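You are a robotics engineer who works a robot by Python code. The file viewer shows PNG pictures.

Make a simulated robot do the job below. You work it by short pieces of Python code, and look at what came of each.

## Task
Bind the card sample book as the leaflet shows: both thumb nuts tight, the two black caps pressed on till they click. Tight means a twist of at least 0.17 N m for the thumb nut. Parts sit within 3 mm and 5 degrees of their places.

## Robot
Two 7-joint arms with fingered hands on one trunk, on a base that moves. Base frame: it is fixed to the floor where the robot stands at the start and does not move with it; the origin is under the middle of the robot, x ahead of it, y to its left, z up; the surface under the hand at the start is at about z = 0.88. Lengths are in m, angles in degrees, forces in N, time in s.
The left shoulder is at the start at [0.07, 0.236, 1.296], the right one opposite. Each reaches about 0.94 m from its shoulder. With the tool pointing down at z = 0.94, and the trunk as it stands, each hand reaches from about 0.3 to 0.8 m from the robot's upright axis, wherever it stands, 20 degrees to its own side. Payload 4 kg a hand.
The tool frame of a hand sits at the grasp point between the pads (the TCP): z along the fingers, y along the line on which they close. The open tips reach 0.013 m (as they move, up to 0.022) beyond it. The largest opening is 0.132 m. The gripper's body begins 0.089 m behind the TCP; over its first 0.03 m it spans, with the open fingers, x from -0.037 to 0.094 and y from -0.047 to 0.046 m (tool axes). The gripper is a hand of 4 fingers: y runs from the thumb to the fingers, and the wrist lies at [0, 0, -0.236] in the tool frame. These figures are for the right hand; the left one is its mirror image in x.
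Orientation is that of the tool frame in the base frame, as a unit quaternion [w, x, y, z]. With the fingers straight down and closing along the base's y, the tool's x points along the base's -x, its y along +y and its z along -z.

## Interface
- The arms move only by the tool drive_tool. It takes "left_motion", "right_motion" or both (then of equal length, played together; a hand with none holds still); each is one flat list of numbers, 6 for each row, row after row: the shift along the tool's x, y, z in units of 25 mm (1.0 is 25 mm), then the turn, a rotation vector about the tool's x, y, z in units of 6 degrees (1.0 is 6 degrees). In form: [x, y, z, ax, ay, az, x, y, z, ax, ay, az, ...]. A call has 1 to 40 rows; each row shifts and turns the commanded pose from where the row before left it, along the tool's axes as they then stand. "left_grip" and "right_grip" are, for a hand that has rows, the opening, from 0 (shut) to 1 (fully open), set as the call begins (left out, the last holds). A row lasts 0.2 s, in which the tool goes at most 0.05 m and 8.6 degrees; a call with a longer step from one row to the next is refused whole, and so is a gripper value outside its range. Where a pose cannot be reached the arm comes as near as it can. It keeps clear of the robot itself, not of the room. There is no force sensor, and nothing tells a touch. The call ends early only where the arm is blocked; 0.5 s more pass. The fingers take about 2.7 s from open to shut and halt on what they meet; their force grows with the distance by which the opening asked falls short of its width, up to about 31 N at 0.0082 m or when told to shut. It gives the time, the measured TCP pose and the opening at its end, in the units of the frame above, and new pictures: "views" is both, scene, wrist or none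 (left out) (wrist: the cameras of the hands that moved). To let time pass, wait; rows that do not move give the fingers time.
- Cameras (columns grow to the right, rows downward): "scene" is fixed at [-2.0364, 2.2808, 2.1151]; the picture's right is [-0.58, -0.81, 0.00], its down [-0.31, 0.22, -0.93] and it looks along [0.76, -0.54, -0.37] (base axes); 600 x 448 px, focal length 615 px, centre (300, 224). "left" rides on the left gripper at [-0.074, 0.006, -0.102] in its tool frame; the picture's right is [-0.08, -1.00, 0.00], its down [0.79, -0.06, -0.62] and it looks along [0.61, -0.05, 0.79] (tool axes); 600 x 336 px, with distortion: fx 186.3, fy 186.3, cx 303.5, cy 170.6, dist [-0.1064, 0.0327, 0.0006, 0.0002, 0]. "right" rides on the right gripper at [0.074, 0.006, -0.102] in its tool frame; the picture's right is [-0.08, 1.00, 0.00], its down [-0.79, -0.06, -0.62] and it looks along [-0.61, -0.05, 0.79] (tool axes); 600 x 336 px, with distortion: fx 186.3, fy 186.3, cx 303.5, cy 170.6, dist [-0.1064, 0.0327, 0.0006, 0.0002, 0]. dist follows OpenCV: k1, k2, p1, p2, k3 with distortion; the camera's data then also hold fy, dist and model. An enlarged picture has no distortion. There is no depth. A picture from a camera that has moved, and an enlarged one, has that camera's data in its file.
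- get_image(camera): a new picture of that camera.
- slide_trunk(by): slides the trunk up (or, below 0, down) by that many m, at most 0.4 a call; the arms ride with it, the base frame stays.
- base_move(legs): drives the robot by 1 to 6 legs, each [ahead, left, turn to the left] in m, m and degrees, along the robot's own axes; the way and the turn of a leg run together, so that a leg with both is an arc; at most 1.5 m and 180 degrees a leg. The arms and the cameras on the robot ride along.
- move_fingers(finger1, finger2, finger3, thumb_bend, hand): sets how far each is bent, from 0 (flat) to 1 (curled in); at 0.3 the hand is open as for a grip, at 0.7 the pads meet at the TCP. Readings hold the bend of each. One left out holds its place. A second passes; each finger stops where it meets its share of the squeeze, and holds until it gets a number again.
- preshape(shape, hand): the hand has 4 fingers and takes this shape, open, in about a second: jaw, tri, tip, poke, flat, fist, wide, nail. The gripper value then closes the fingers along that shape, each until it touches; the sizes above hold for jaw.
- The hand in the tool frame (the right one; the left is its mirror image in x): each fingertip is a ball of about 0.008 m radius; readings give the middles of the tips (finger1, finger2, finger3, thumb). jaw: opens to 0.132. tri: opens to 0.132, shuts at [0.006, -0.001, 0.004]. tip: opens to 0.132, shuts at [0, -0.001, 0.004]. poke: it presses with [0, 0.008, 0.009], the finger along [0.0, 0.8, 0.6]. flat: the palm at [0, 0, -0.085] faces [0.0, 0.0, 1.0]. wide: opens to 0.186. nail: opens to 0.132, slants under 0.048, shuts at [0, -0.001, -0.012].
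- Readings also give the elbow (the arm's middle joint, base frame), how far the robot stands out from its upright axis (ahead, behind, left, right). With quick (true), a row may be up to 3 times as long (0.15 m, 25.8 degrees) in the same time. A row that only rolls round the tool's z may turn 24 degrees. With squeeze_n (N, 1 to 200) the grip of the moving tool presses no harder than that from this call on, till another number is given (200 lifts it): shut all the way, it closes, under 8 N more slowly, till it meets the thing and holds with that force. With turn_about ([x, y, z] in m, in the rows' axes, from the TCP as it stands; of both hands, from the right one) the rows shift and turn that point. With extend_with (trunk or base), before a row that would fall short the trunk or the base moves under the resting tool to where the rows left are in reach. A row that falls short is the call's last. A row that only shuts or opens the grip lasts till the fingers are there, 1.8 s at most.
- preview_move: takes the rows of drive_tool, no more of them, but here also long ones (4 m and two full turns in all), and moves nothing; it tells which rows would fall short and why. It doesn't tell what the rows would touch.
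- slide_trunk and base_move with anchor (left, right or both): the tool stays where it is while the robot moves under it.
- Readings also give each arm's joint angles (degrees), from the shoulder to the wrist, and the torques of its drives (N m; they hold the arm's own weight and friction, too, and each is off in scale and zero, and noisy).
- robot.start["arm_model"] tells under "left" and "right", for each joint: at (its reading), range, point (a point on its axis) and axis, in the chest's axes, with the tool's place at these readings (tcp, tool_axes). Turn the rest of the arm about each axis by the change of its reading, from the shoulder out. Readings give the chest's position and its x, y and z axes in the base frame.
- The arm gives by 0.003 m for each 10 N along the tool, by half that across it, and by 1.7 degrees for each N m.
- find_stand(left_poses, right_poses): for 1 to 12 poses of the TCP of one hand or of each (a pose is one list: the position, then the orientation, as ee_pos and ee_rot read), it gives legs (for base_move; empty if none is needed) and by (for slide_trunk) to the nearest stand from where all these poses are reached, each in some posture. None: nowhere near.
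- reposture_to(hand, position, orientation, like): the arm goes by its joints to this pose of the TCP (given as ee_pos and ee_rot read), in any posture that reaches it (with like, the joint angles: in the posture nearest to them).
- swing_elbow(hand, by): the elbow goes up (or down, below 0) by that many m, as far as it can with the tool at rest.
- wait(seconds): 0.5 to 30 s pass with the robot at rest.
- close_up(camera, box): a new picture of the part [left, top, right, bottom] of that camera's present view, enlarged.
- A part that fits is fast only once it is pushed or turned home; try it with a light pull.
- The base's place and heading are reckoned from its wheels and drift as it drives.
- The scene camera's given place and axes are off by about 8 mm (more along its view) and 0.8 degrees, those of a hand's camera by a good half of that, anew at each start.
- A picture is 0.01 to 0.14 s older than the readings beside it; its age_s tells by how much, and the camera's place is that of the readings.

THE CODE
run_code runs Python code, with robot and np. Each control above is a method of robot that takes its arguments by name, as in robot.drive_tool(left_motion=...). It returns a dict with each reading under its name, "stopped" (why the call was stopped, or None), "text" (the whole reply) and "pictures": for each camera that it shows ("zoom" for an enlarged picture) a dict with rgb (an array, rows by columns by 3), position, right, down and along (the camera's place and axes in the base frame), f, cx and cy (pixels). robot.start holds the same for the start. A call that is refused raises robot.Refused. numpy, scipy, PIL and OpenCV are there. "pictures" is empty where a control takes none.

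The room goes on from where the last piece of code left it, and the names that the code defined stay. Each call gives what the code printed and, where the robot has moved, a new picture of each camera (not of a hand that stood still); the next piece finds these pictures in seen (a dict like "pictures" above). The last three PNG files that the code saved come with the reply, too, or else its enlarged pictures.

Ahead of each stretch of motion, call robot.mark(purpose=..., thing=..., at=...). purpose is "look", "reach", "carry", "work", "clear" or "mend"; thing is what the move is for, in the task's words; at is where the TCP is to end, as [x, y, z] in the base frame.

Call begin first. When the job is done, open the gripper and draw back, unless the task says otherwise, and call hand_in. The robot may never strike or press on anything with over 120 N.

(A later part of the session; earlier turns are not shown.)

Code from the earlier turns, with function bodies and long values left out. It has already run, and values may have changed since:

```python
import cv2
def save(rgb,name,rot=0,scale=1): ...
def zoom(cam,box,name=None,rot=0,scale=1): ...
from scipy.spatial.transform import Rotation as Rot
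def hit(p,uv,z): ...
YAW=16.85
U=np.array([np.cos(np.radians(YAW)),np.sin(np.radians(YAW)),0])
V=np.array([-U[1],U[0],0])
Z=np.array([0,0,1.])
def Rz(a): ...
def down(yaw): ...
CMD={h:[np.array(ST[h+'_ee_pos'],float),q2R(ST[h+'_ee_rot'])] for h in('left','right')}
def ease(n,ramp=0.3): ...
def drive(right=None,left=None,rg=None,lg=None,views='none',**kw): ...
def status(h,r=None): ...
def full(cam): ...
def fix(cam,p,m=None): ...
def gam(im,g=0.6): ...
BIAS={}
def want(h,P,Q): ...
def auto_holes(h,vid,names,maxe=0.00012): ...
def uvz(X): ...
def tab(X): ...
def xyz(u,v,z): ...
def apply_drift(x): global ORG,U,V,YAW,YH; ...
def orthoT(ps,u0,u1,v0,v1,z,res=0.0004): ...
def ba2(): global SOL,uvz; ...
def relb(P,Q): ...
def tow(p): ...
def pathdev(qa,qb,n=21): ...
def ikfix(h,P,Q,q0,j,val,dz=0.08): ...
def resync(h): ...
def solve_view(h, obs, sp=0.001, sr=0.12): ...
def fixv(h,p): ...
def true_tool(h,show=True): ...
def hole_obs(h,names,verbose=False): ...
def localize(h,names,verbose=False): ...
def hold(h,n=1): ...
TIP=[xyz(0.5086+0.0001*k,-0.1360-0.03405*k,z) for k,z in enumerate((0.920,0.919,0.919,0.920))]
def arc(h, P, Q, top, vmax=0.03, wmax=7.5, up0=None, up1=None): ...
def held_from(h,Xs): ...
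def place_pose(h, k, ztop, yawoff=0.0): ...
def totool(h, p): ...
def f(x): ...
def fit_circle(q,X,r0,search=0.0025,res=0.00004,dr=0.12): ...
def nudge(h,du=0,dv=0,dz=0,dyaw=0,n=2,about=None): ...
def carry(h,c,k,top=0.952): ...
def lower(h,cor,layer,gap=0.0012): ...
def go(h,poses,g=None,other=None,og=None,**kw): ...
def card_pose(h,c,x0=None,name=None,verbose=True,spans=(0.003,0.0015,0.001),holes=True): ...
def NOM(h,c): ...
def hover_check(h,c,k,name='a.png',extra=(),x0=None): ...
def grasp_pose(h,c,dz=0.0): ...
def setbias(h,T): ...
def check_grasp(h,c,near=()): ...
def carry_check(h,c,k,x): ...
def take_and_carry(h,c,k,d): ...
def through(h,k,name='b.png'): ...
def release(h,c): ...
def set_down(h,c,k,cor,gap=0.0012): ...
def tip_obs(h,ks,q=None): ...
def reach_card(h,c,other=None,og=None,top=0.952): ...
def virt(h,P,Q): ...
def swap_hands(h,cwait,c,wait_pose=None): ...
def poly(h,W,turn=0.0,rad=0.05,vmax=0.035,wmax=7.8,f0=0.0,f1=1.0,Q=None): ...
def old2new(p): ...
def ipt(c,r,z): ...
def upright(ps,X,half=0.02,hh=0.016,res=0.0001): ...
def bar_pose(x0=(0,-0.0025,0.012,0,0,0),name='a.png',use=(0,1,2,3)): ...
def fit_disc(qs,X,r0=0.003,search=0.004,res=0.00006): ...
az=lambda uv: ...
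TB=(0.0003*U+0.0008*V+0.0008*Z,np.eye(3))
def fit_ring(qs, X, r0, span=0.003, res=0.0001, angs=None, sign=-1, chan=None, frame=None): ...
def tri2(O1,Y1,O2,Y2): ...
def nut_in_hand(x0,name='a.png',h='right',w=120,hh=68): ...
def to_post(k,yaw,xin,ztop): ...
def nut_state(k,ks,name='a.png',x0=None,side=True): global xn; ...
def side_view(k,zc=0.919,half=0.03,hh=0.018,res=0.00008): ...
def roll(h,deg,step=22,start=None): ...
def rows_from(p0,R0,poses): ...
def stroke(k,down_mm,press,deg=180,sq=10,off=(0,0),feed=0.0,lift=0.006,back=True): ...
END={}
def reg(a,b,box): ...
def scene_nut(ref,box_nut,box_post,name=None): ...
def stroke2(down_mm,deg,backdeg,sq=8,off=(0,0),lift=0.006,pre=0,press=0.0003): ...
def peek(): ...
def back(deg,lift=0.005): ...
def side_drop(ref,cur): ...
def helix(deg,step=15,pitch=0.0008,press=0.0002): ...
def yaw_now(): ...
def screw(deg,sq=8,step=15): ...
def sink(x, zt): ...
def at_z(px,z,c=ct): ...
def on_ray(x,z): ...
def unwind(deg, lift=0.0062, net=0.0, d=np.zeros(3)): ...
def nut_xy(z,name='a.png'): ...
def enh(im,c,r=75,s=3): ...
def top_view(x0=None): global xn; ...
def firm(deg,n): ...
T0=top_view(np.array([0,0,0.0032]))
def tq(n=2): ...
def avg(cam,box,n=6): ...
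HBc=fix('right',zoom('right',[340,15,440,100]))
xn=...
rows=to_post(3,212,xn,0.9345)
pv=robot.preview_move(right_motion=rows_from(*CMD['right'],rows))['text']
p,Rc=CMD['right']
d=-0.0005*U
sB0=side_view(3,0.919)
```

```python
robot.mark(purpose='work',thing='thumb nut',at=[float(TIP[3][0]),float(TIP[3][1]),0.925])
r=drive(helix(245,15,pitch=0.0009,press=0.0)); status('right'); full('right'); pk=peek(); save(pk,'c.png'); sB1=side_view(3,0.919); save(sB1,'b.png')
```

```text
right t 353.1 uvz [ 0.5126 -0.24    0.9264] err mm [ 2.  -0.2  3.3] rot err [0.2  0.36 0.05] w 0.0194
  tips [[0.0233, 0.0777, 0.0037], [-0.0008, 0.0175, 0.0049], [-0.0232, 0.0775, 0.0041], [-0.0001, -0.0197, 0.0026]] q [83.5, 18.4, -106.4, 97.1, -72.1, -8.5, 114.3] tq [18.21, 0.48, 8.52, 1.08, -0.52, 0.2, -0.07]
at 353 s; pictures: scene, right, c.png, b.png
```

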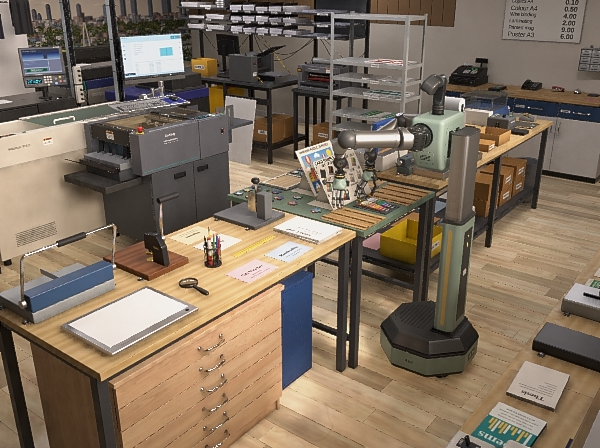

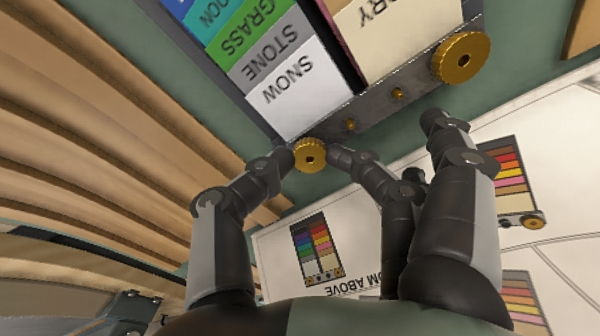

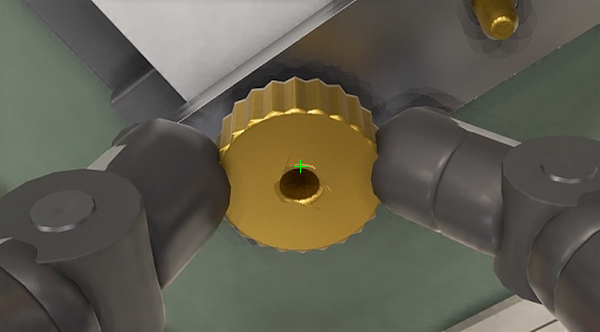

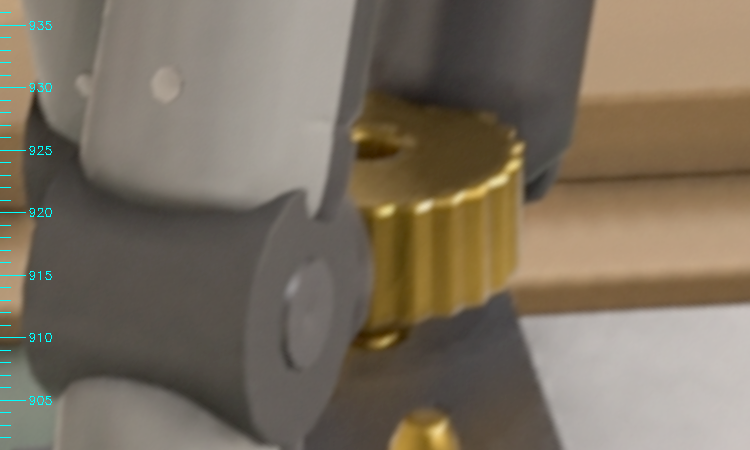

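```python
unwind(245,lift=0.0055,net=0.0010)
xn=nut_in_hand(np.array([0.0,0,0.003]),'a.png'); sB2=side_view(3,0.919); save(sB2,'b.png'); status('right')
```

```text
nut top in tool [ 0.88 -0.36  2.93] fit 0.078
right t 358.1 uvz [ 0.5122 -0.2416  0.9273] err mm [ 1.5 -1.8  3.2] rot err [-0.02  0.31 -0.14] w 0.0294
  tips [[0.0228, 0.1002, -0.0101], [0.0007, 0.023, 0.0051], [-0.0223, 0.1022, -0.0115], [0.0004, -0.0244, 0.0043]] q [99.8, 10.2, -129.4, 100.6, -51.4, 2.9, -120.8] tq [19.22, 1.05, 8.26, -1.2, 0.22, -0.09, -0.04]
at 358 s; pictures: scene, right, a.png, b.png
```

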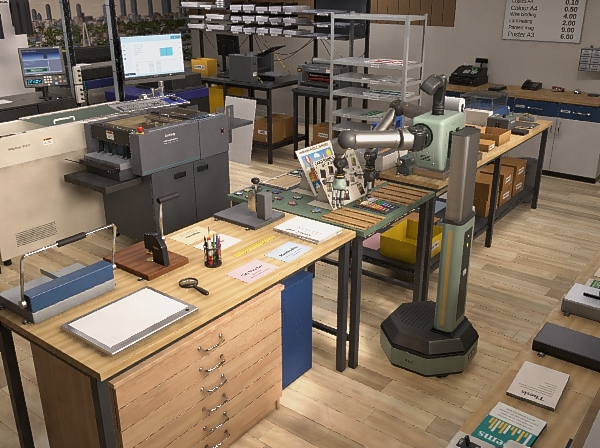

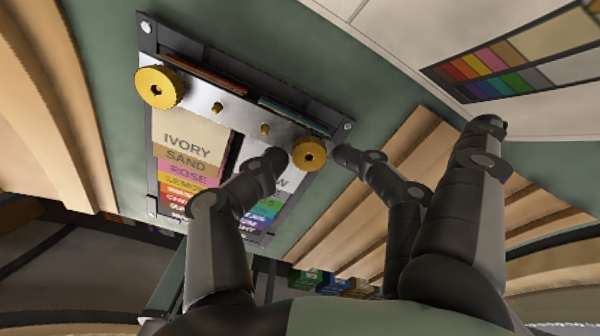

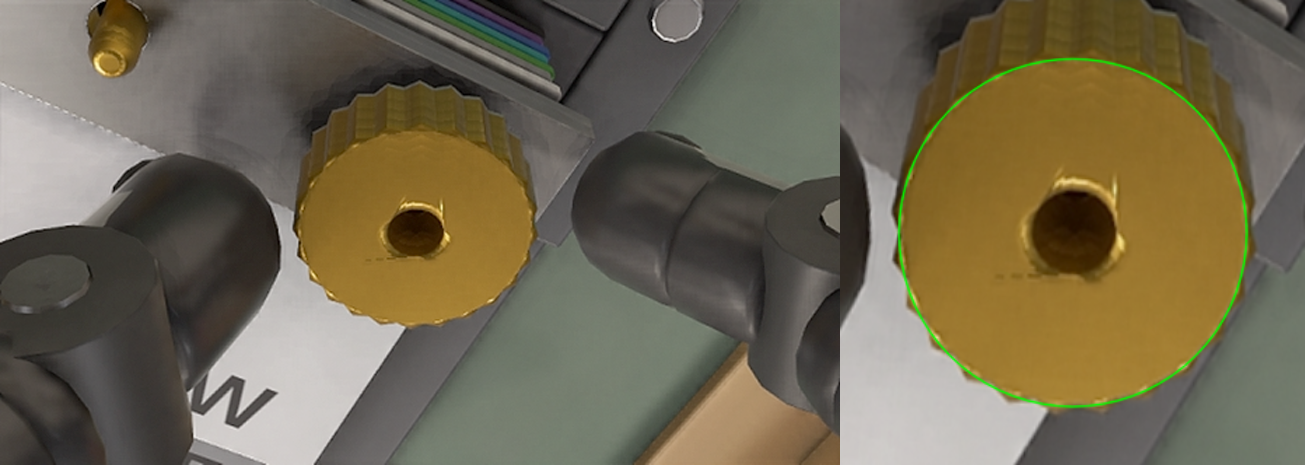

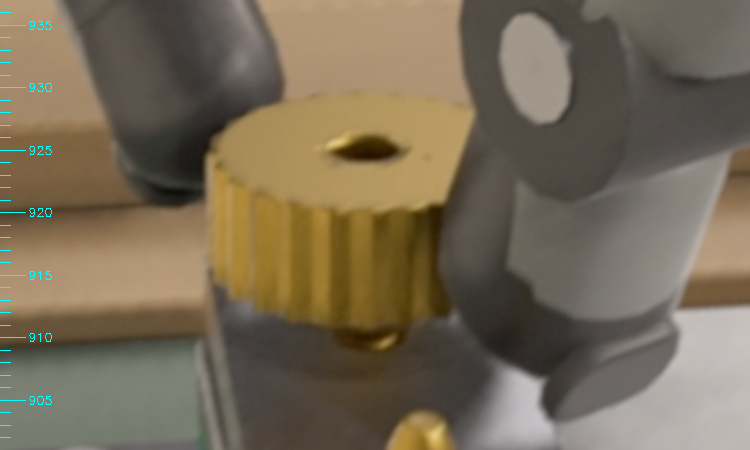

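```python
def helix(deg,step=15,pitch=0.0009,press=0.0001):
    p,R=CMD['right']; n=2
    while np.diff(np.r_[0,ease(n,0.2)]).max()*abs(deg)>step: n+=1
    return [(p-(pitch*deg/360*s+press*min(1,4*s))*Z,R@Rz(deg*s)) for s in ease(n,0.2)]
pics=[]; tv=[top_view()]; sv=[sB2]
for i in range(3):
    ok=screw(245); pics.append(END['pic'])
    if not ok: print('check'); break
    unwind(245,lift=0.0058,net=0.0001)
    xn=nut_in_hand(np.array([0.0005,0,0.003]),'a.png'); x2=on_ray(xn,0.0038); print('  at model height',(x2*1000).round(2),'cmd z',CMD['right'][0][2].round(4))
    tv.append(top_view()); sv.append(side_view(3,0.919))
    if abs(x2[0])>0.0011 or abs(x2[1])>0.0012: print('off centre'); break
save(np.hstack([p[:,130:470] for p in pics]),'c.png'); save(np.hstack([s[:,190:520] for s in sv]),'b.png'); save(np.hstack([t[50:-50,50:-50] for t in tv]),'a.png')
```

```text
t 364.0 w 0.0195 0.0199 tq7 -0.04 err [-0.3 -0.3  1.2] yaw -33.0
nut top in tool [ 0.67 -0.45  3.56] fit 0.071
  at model height [ 0.5  -0.46  3.8 ] cmd z 0.9235
t 375.0 w 0.02 0.0192 tq7 -0.02 err [-0.7 -0.5  3.7] yaw -33.0
nut top in tool [0.67 0.05 4.27] fit 0.077
  at model height [0.98 0.06 3.8 ] cmd z 0.9229
t 385.5 w 0.0201 0.0202 tq7 -0.06 err [ 1.3 -0.   3.3] yaw -33.0
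nut top in tool [ 1.28 -0.37  4.37] fit 0.076
  at model height [ 1.66 -0.35  3.8 ] cmd z 0.9223
off centre
at 391 s; pictures: scene, c.png, b.png, a.png
```

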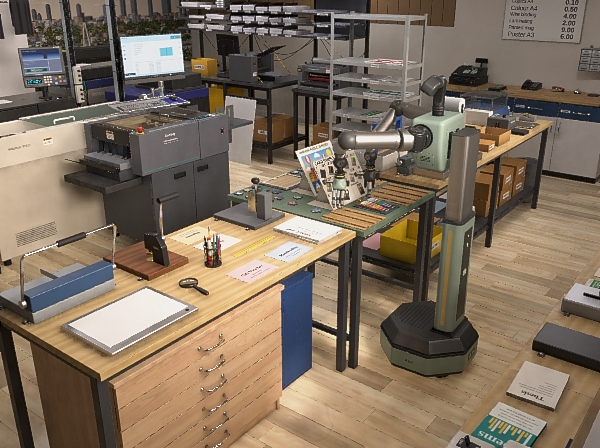

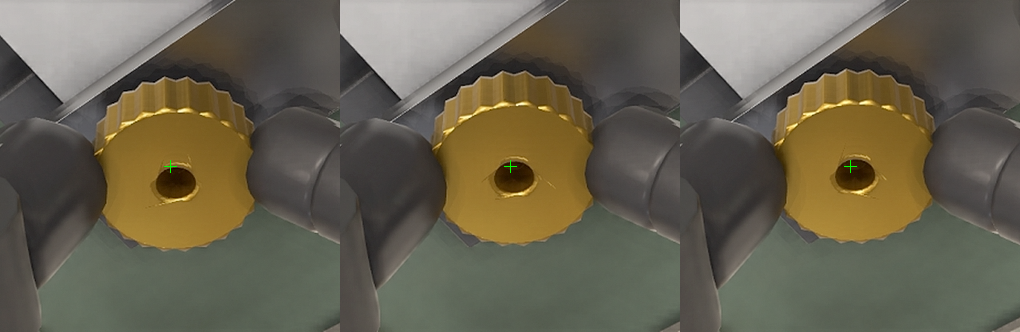

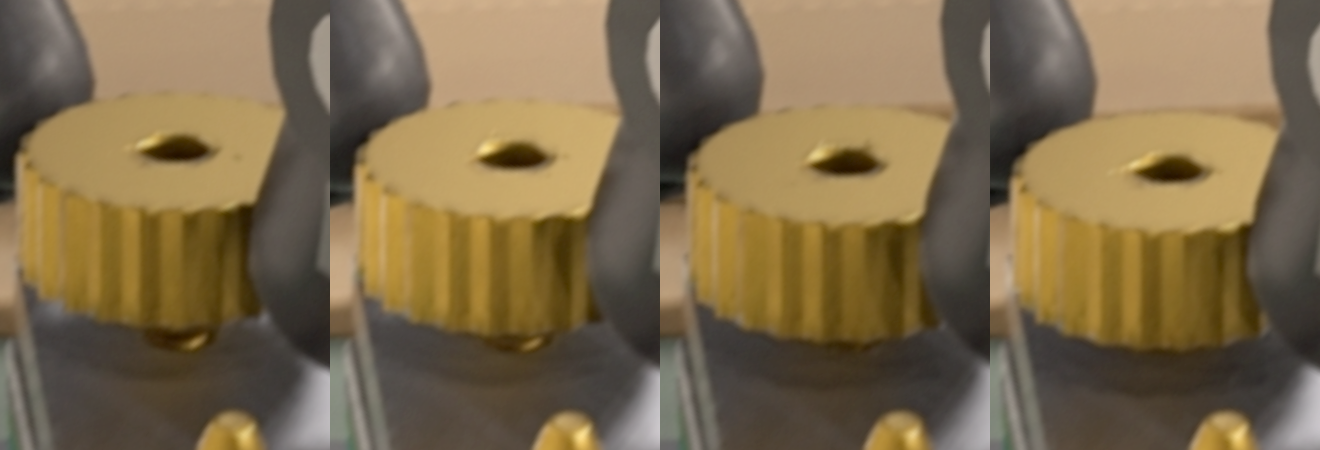

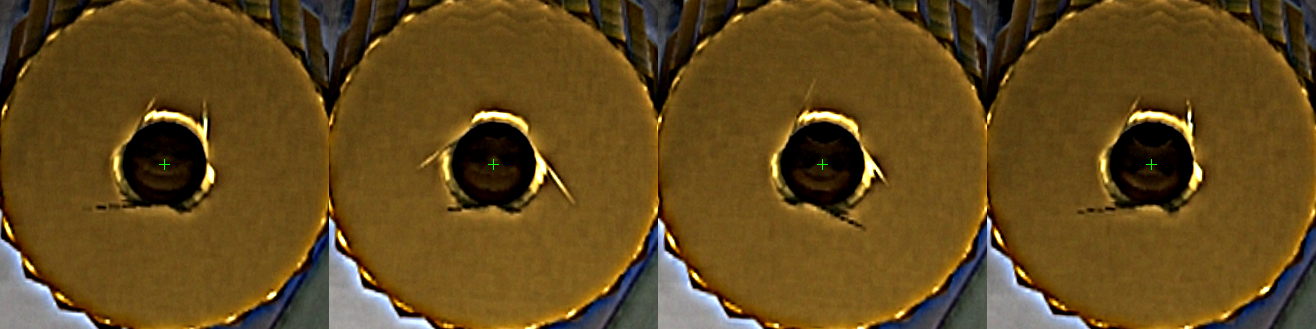

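```python
p,Rc=CMD['right']; d=Rc@np.array([0.0009,-0.0001,0]); d[2]=0
drive([(p+d-0.0010*Z,Rc)]); xn=nut_in_hand(xn,'a.png')
ok=screw(245); save(END['pic'],'c.png')
if ok:
    unwind(245,lift=0.0060,net=0.0)
    xn=nut_in_hand(np.array([0.0005,0,0.0035]),'a.png'); tv.append(top_view()); sv.append(side_view(3,0.919))
    save(np.hstack([s[:,190:520] for s in sv[-3:]]),'b.png'); save(np.hstack([cv2.resize(gam(t[140:-140,140:-140],0.6),None,fx=3,fy=3,interpolation=cv2.INTER_CUBIC) for t in (tv[-2],tv[-1],T0)]),'a.png'); status('right')
```

```text
nut top in tool [ 0.04 -0.09  2.46] fit 0.076
t 397.0 w 0.0195 0.0192 tq7 -0.09 err [-0.1  0.4  4.1] yaw -33.0
nut top in tool [ 1.02 -0.3   3.26] fit 0.073
right t 402.1 uvz [ 0.5118 -0.2392  0.9251] err mm [ 0.5 -0.   4.5] rot err [ 0.11  0.22 -0.65] w 0.0288
  tips [[0.0232, 0.1024, -0.0109], [0.0001, 0.0234, 0.0052], [-0.0234, 0.0991, -0.0088], [0.0001, -0.0254, 0.0038]] q [100.4, 9.8, -130.3, 100.8, -50.4, 3.3, -120.0] tq [19.66, 0.83, 7.61, -1.42, 0.02, 0.1, -0.22]
at 402 s; pictures: scene, c.png, b.png, a.png
```

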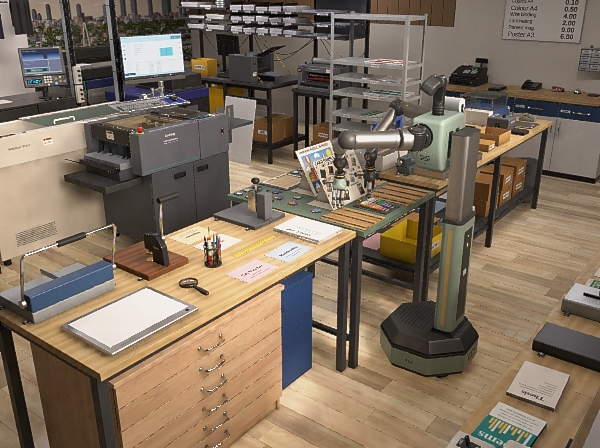

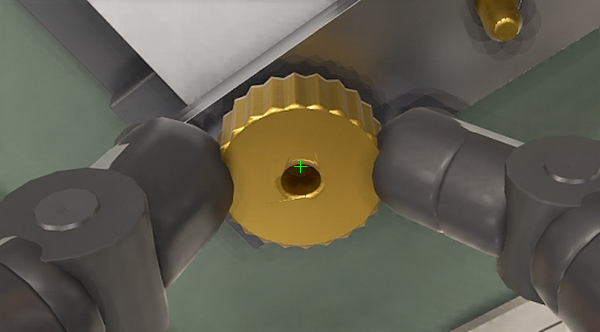

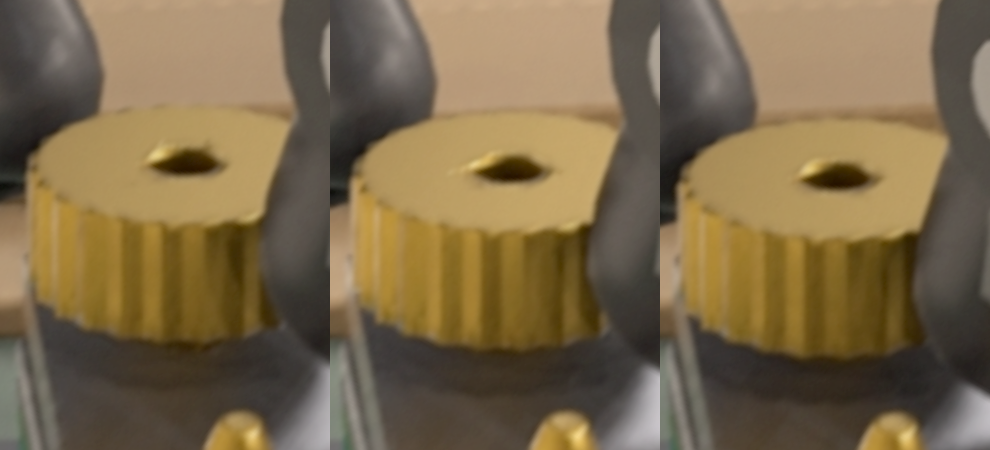

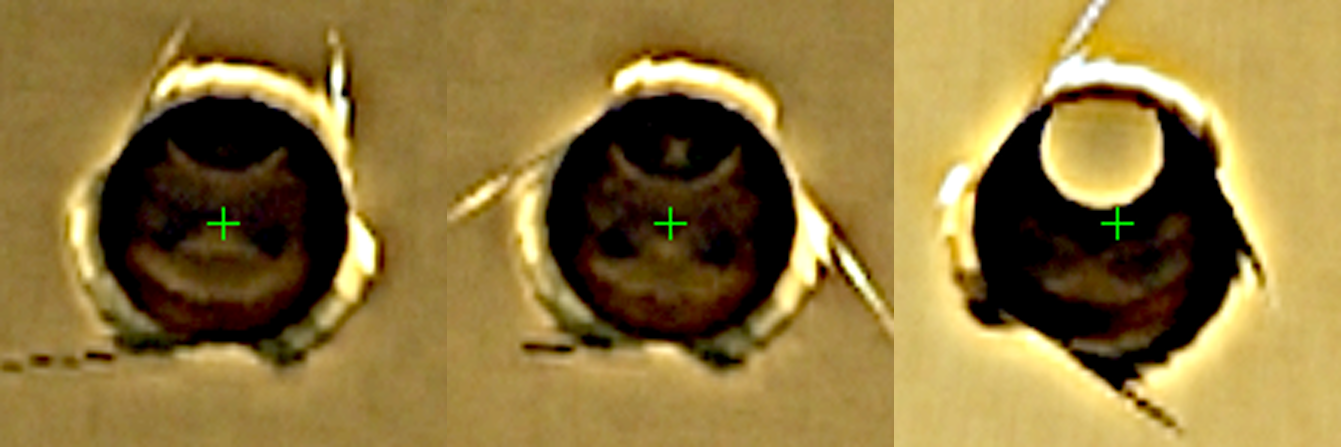

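```python
ok=screw(245); save(END['pic'],'c.png')
if ok:
    unwind(247,lift=0.0062,net=-0.0005)
    xn=nut_in_hand(np.array([0.0005,0,0.0030]),'a.png'); tv.append(top_view()); sv.append(side_view(3,0.919))
    save(np.hstack([s[:,190:520] for s in sv[-3:]]),'b.png'); save(np.hstack([cv2.resize(gam(t[140:-140,140:-140],0.6),None,fx=3,fy=3,interpolation=cv2.INTER_CUBIC) for t in (tv[-2],tv[-1],T0)]),'a.png'); status('right')
```

```text
t 407.9 w 0.0187 0.0197 tq7 0.0 err [ 0.7 -0.3  4.7] yaw -33.0
nut top in tool [-0.37 -0.09  3.11] fit 0.08
right t 413.2 uvz [ 0.5126 -0.2391  0.9244] err mm [1.2 0.1 5. ] rot err [-0.13  0.3  -0.65] w 0.029
  tips [[0.023, 0.0947, -0.0059], [0.0007, 0.0227, 0.0058], [-0.0232, 0.1012, -0.0122], [0.0006, -0.0242, 0.0044]] q [99.9, 9.9, -129.6, 100.3, -51.1, 3.3, -122.3] tq [19.32, 1.34, 8.32, -1.19, 0.09, 0.02, 0.01]
at 413 s; pictures: scene, c.png, b.png, a.png
```

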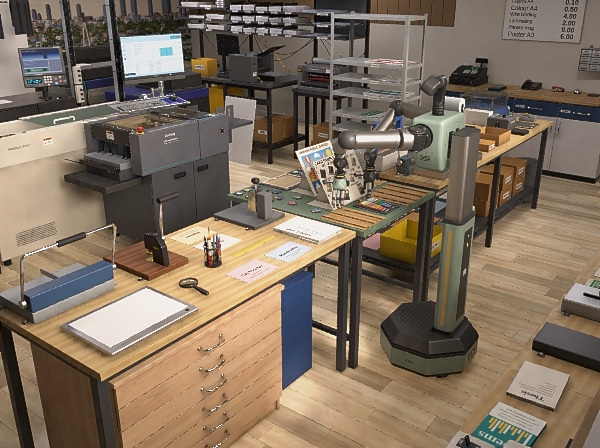

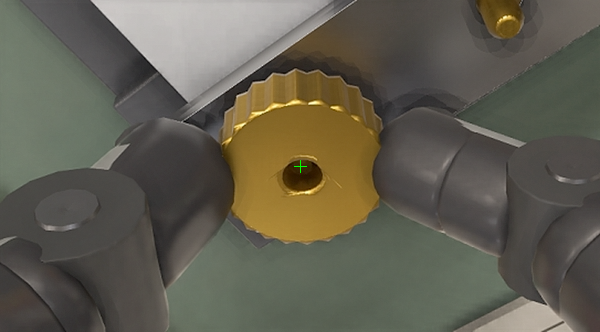

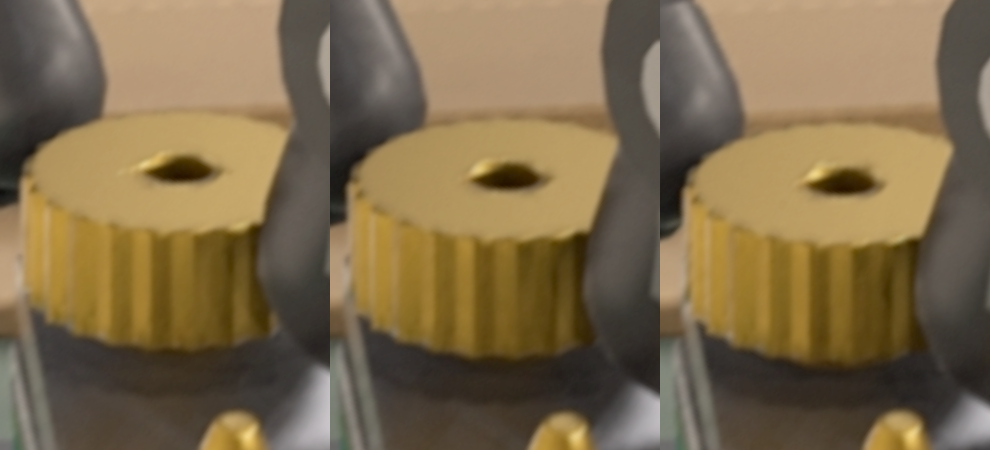

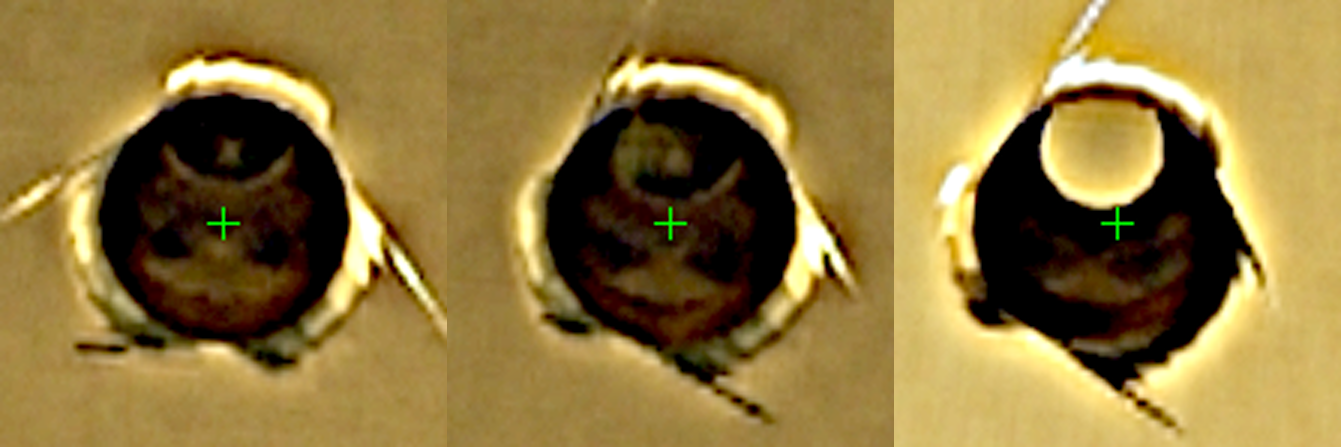

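```python
p,Rc=CMD['right']; d=Rc@np.array([-0.0007,0.0,0]); d[2]=0
drive([(p+d-0.0004*Z,Rc)]); xn=nut_in_hand(xn,'a.png')
r=drive(hold('right',1),rg=0.0,squeeze_n=28); print(r['right_gripper_width'],r['right_joint torques'])
F=[top_view(np.array([0,0,0.0033]))]
drive(helix(90,10,pitch=0.0008,press=0)); tq(1); F.append(top_view(np.array([0,0,0.0033]))); print(yaw_now())
save(np.hstack(F),'a.png'); full('scene'); zoom('scene',[355,188,395,214],'b.png',0,1.3)
```

```text
nut top in tool [0.21 0.08 2.77] fit 0.08
0.0185 [19.9, 0.43, 7.85, -1.54, 0.04, -0.02, -0.06]
tq7 [-0.01, -0.03] mean -0.02 rot [-0.18  0.33 -0.64] [20.66, 1.72, 9.06, -0.06, -0.43, -0.15, -0.03] 0.0187
124.00009269669386
at 418 s; pictures: scene, right, a.png, b.png
```

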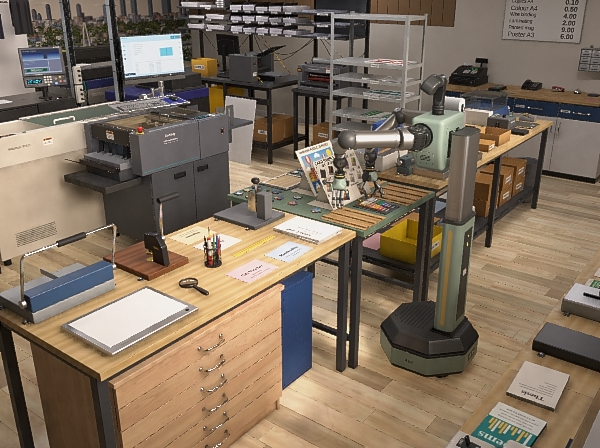

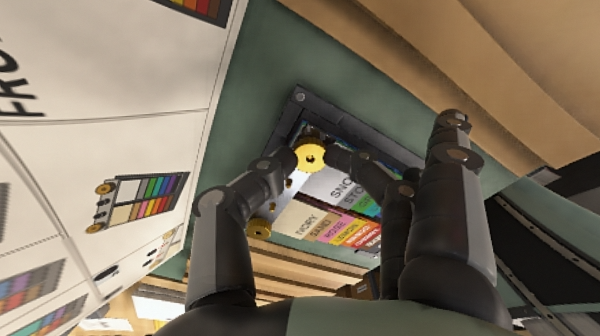

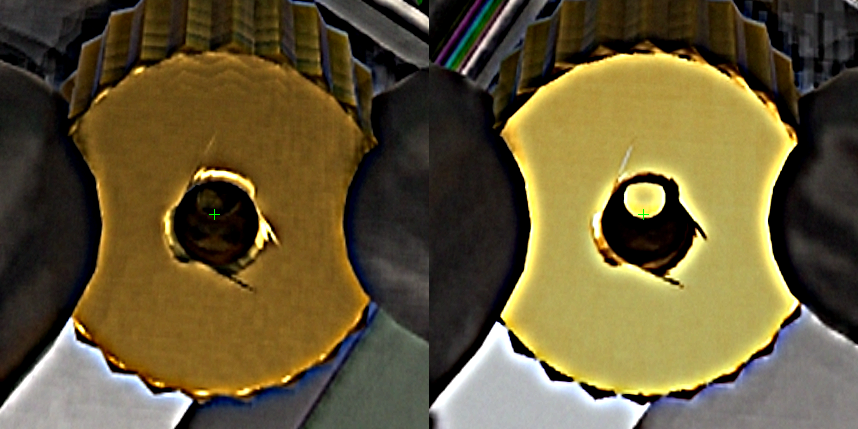

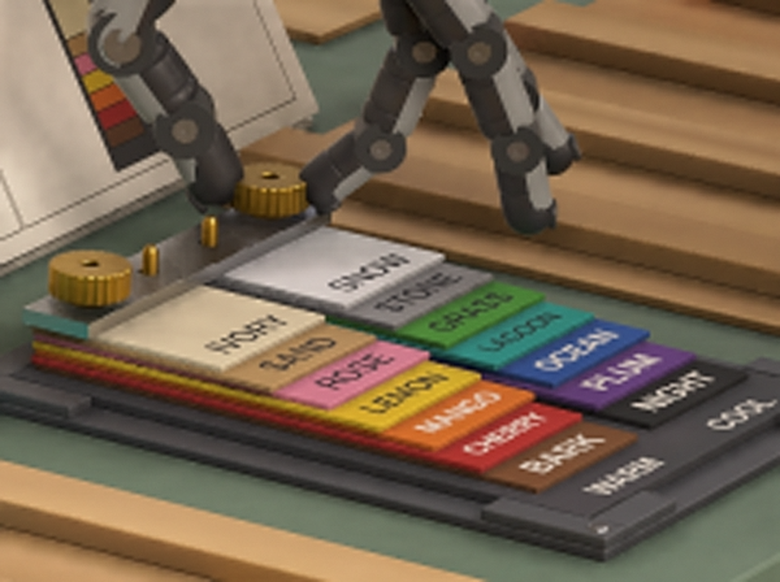

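```python
drive(helix(50,9,pitch=0.0004,press=0)); tq(1); F.append(top_view(np.array([0,0,0.0033]))); print(yaw_now())
save(np.hstack(F[-3:]),'a.png'); full('scene'); zoom('scene',[355,188,395,214],'b.png',0,1.3)
```

```text
tq7 [0.16, 0.11] mean 0.135 rot [-0.16  0.24 -0.36] [19.57, -0.12, 8.8, 0.67, -0.22, 0.07, 0.11] 0.0185
74.00009269669388
at 420 s; pictures: scene, right, a.png, b.png
```

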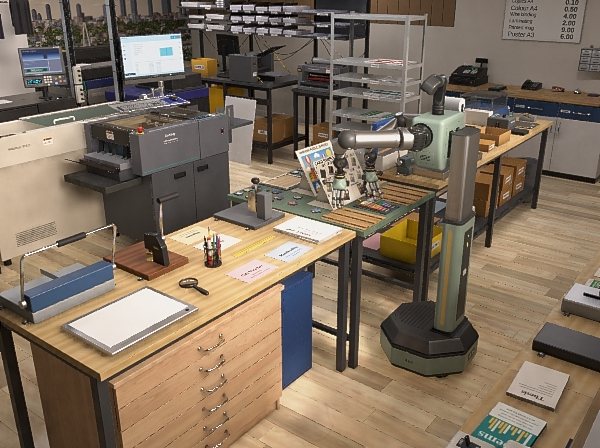

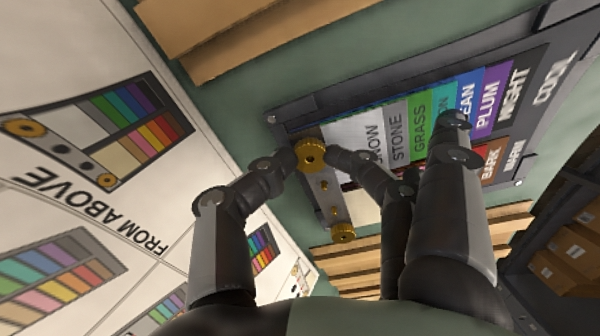

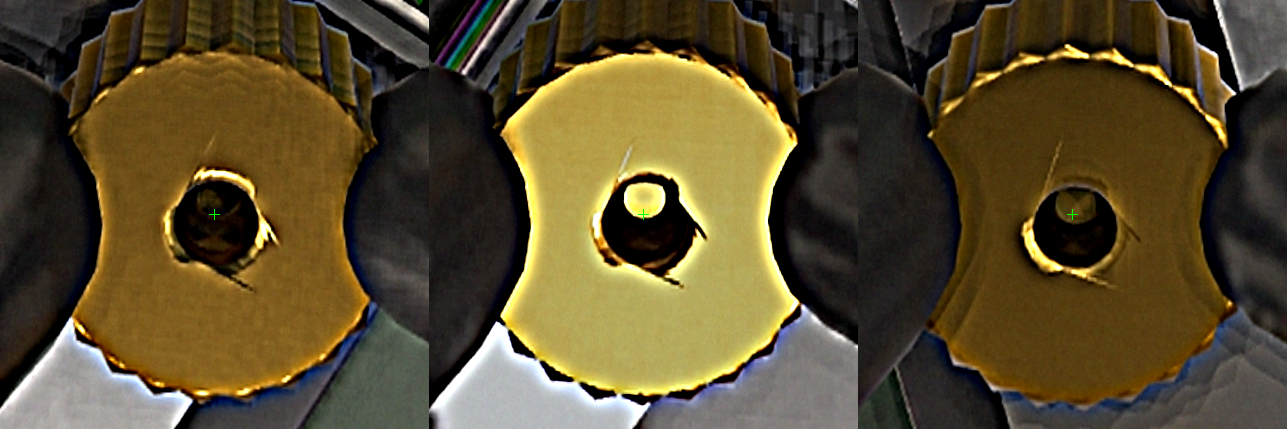

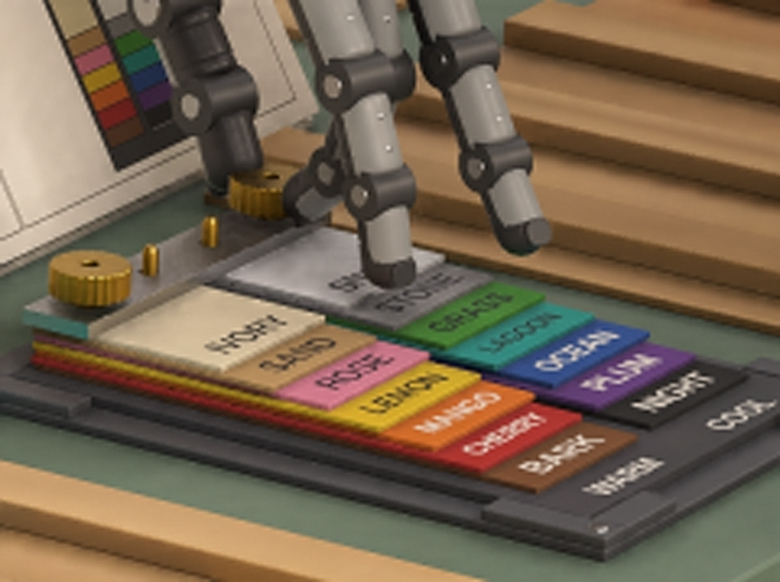

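```python
p,R=CMD['right']; drive([(p.copy(),R@Rz(5*(i+1))) for i in range(5)],rg=0.0,squeeze_n=31); tq(2); F.append(top_view(np.array([0,0,0.0033]))); print(yaw_now()); status('right')
save(np.hstack(F[-3:]),'a.png'); full('scene'); zoom('scene',[355,188,395,214],'b.png',0,1.3)
```

```text
tq7 [0.17, 0.15, 0.25] mean 0.19 rot [-0.17  0.39 -0.2 ] [19.72, -0.18, 10.08, 0.41, 0.59, -0.15, 0.25] 0.0186
49.000092696693855
right t 422.8 uvz [ 0.5114 -0.2389  0.9239] err mm [0.6 0.7 5.2] rot err [-0.17  0.39 -0.2 ] w 0.0186
  tips [[0.0233, 0.0867, 0.0005], [0.0, 0.0158, 0.0052], [-0.0237, 0.0781, 0.0037], [-0.0001, -0.0175, 0.0032]] q [83.0, 18.3, -105.5, 96.9, -73.2, -8.8, 32.4] tq [19.72, -0.18, 10.08, 0.41, 0.59, -0.15, 0.25]
at 423 s; pictures: scene, right, a.png, b.png
```

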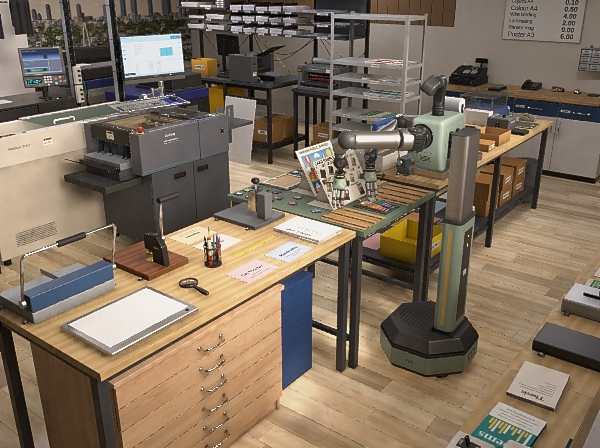

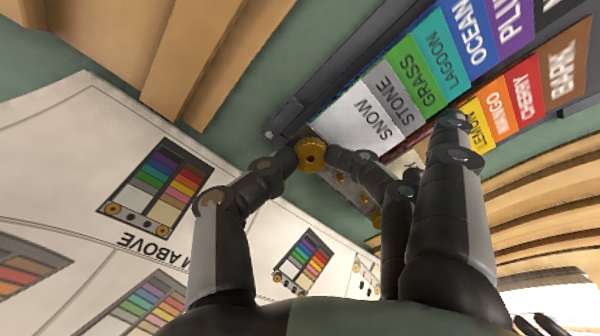

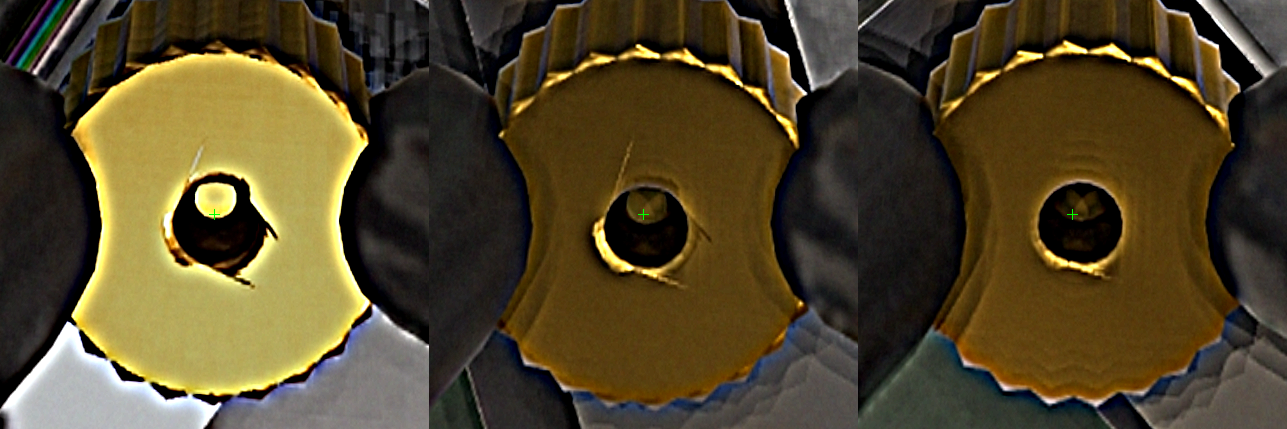

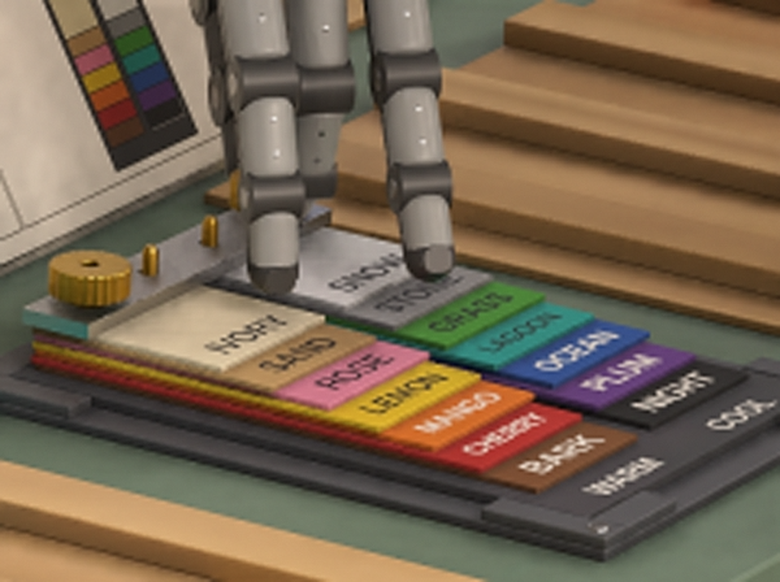

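```python
firm(12,3); tq(1); F.append(top_view(np.array([0,0,0.0033])))
robot.mark(purpose='clear',thing='thumb nut',at=[float(v) for v in CMD['right'][0]+0.03*Z])
drive(hold('right',1),rg=0.030/0.132,squeeze_n=8); status('right'); F.append(top_view(np.array([0,0,0.0033])))
save(np.hstack(F[-3:]),'a.png'); save(side_view(2,0.917,half=0.035,hh=0.022),'b.png')
# the caps, from the picture taken while hovering over nut B
for z in (0.893,0.895,0.897):
    print(z,[tab(hit(HBc,np.array(px)/1.5,z)).round(4)[:2] for px in ((400,169),(406,173),(546,351),(553,357))])
print(tab(HBc['position']))
```

```text
right t 423.7 uvz [ 0.5113 -0.2391  0.9246] err mm [0.6 0.5 5.9] rot err [0.28 0.6  0.09] w 0.0185
  tips [[0.0233, 0.0867, 0.0005], [0.0, 0.0177, 0.0049], [-0.0237, 0.0781, 0.0037], [-0.0001, -0.0166, 0.0013]] q [84.4, 18.2, -107.7, 97.2, -71.1, -7.5, 44.4] tq [19.59, 1.05, 9.65, -0.13, -0.34, -0.42, 0.25]
tq7 [0.25, 0.19] mean 0.22 rot [0.28 0.6  0.09] [20.22, 1.13, 9.9, -0.14, -0.36, -0.12, 0.19] 0.0185
right t 425.7 uvz [ 0.511  -0.2399  0.9248] err mm [ 0.2 -0.3  6.1] rot err [ 0.07  0.45 -0.32] w 0.0304
  tips [[0.0229, 0.0948, -0.0055], [0.0001, 0.0225, 0.0043], [-0.0228, 0.0928, -0.0052], [0.0005, -0.0235, 0.003]] q [84.4, 18.1, -107.6, 97.2, -71.3, -7.6, 44.9] tq [18.77, 0.07, 9.7, 0.62, 0.21, 0.17, -0.09]
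0.893 [array([ 0.6832, -0.6333]), array([ 0.6824, -0.6335]), array([ 0.6541, -0.6343]), array([ 0.6529, -0.6345])]
0.895 [array([ 0.6838, -0.6328]), array([ 0.683 , -0.6331]), array([ 0.6552, -0.6339]), array([ 0.6539, -0.6341])]
0.897 [array([ 0.6844, -0.6324]), array([ 0.6836, -0.6326]), array([ 0.6562, -0.6334]), array([ 0.655 , -0.6337])]
[ 0.72049703 -0.60630045  1.0233278 ]
at 426 s; pictures: scene, right, a.png, b.png
```

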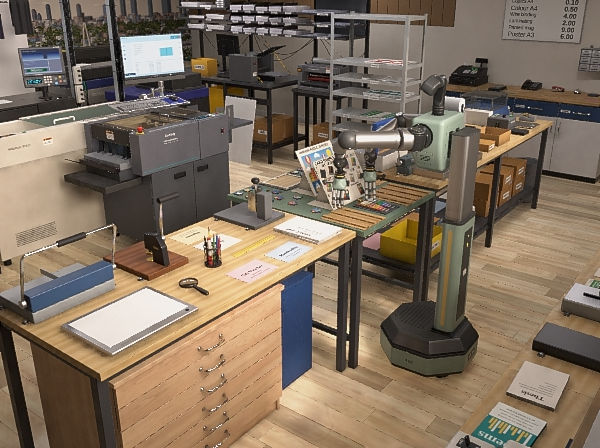

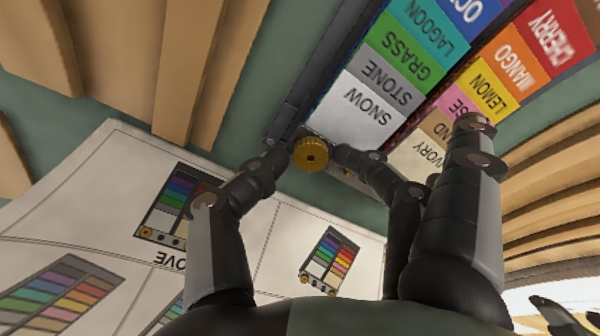

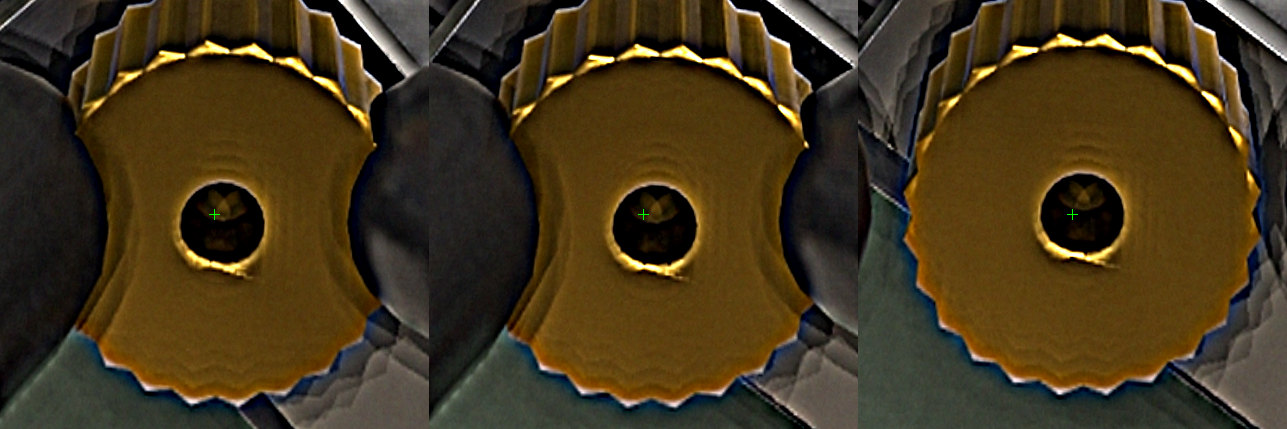

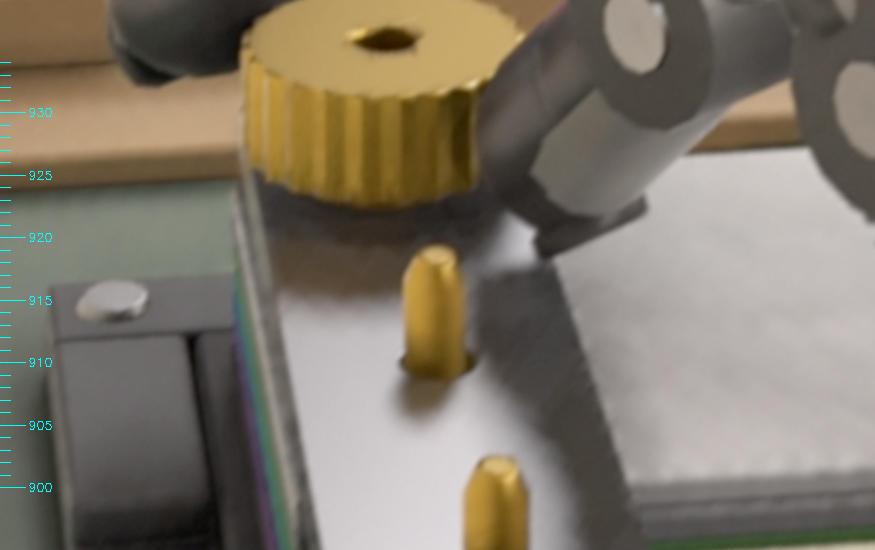

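```python
p,R=CMD['right']; CMD['right']=[p+0.0004*U+0.0001*V+0.0055*Z,Rot.from_rotvec(np.radians(0.05*U+0.35*V-0.3*Z)).as_matrix()@R]
BIAS['right']=TB
CAP={1:xyz(0.6551,-0.6338,0.897),2:xyz(0.6837,-0.6327,0.897)}
def to_tray(X,yaw,z):
    Pc,Qc=want('right',np.array([X[0],X[1],z]),down(YAW+yaw)); p0=CMD['right'][0]
    return poly('right',[np.array([p0[0],p0[1],0.958]),xyz(0.503,-0.53,0.958),np.array([Pc[0],Pc[1],0.958]),Pc],rad=[0.02,0.09,0.035],vmax=0.04,Q=Qc,turn=yaw-yaw_now(),f0=0.1,f1=0.88)
rows=to_tray(CAP[1],153,0.913); print(len(rows),np.array([tab(p) for p,_ in rows]).round(3).tolist())
pv=robot.preview_move(right_motion=rows_from(*CMD['right'],rows))['text']; print(pv[:400])
if pv.startswith('every row'):
    robot.mark(purpose='reach',thing='black cap',at=[float(CAP[1][0]),float(CAP[1][1]),0.899])
    drive(rows); status('right'); full('right'); pc1=zoom('right',[240,100,380,180],'a.png',0,2); qc1=fix('right',pc1); tc1=totool('right',pc1)
    full('scene'); zoom('scene',[365,168,395,190],'b.png',0,1.5)
```

```text
28 [[0.509, -0.24, 0.926], [0.509, -0.24, 0.931], [0.509, -0.24, 0.938], [0.509, -0.242, 0.949], [0.508, -0.253, 0.957], [0.508, -0.27, 0.958], [0.508, -0.291, 0.958], [0.507, -0.314, 0.958], [0.507, -0.341, 0.958], [0.506, -0.367, 0.958], [0.506, -0.394, 0.958], [0.505, -0.42, 0.958], [0.505, -0.447, 0.958], [0.507, -0.473, 0.958], [0.513, -0.499, 0.958], [0.523, -0.523, 0.958], [0.538, -0.545, 0.958], [0.556, -0.564, 0.958], [0.577, -0.581, 0.958], [0.599, -0.596, 0.958], [0.618, -0.609, 0.958], [0.635, -0.621, 0.957], [0.647, -0.63, 0.949], [0.653, -0.634, 0.937], [0.655, -0.635, 0.926], [0.655, -0.635, 0.919], [0.655, -0.635, 0.914], [0.655, -0.635, 0.912]]
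every row is in reach
right fingertips at the last pose, as now bent (base frame): [[0.809, -0.527, 0.918], [0.801, -0.452, 0.908], [0.765, -0.516, 0.917], [0.81, -0.406, 0.91]]
right t 432.1 uvz [ 0.6559 -0.6364  0.9119] err mm [-1.3 -1.9 -0.3] rot err [ 0.11 -0.04 -0.29] w 0.0299
  tips [[0.0222, 0.1029, -0.0123], [0.0001, 0.0225, 0.0043], [-0.0231, 0.1021, -0.0117], [0.0005, -0.0235, 0.0041]] q [90.9, 45.2, -124.8, 62.9, -58.8, 15.3, -127.8] tq [19.49, -0.53, 7.31, -2.79, 0.07, -0.07, -0.07]
at 432 s; pictures: scene, right, a.png, b.png
```

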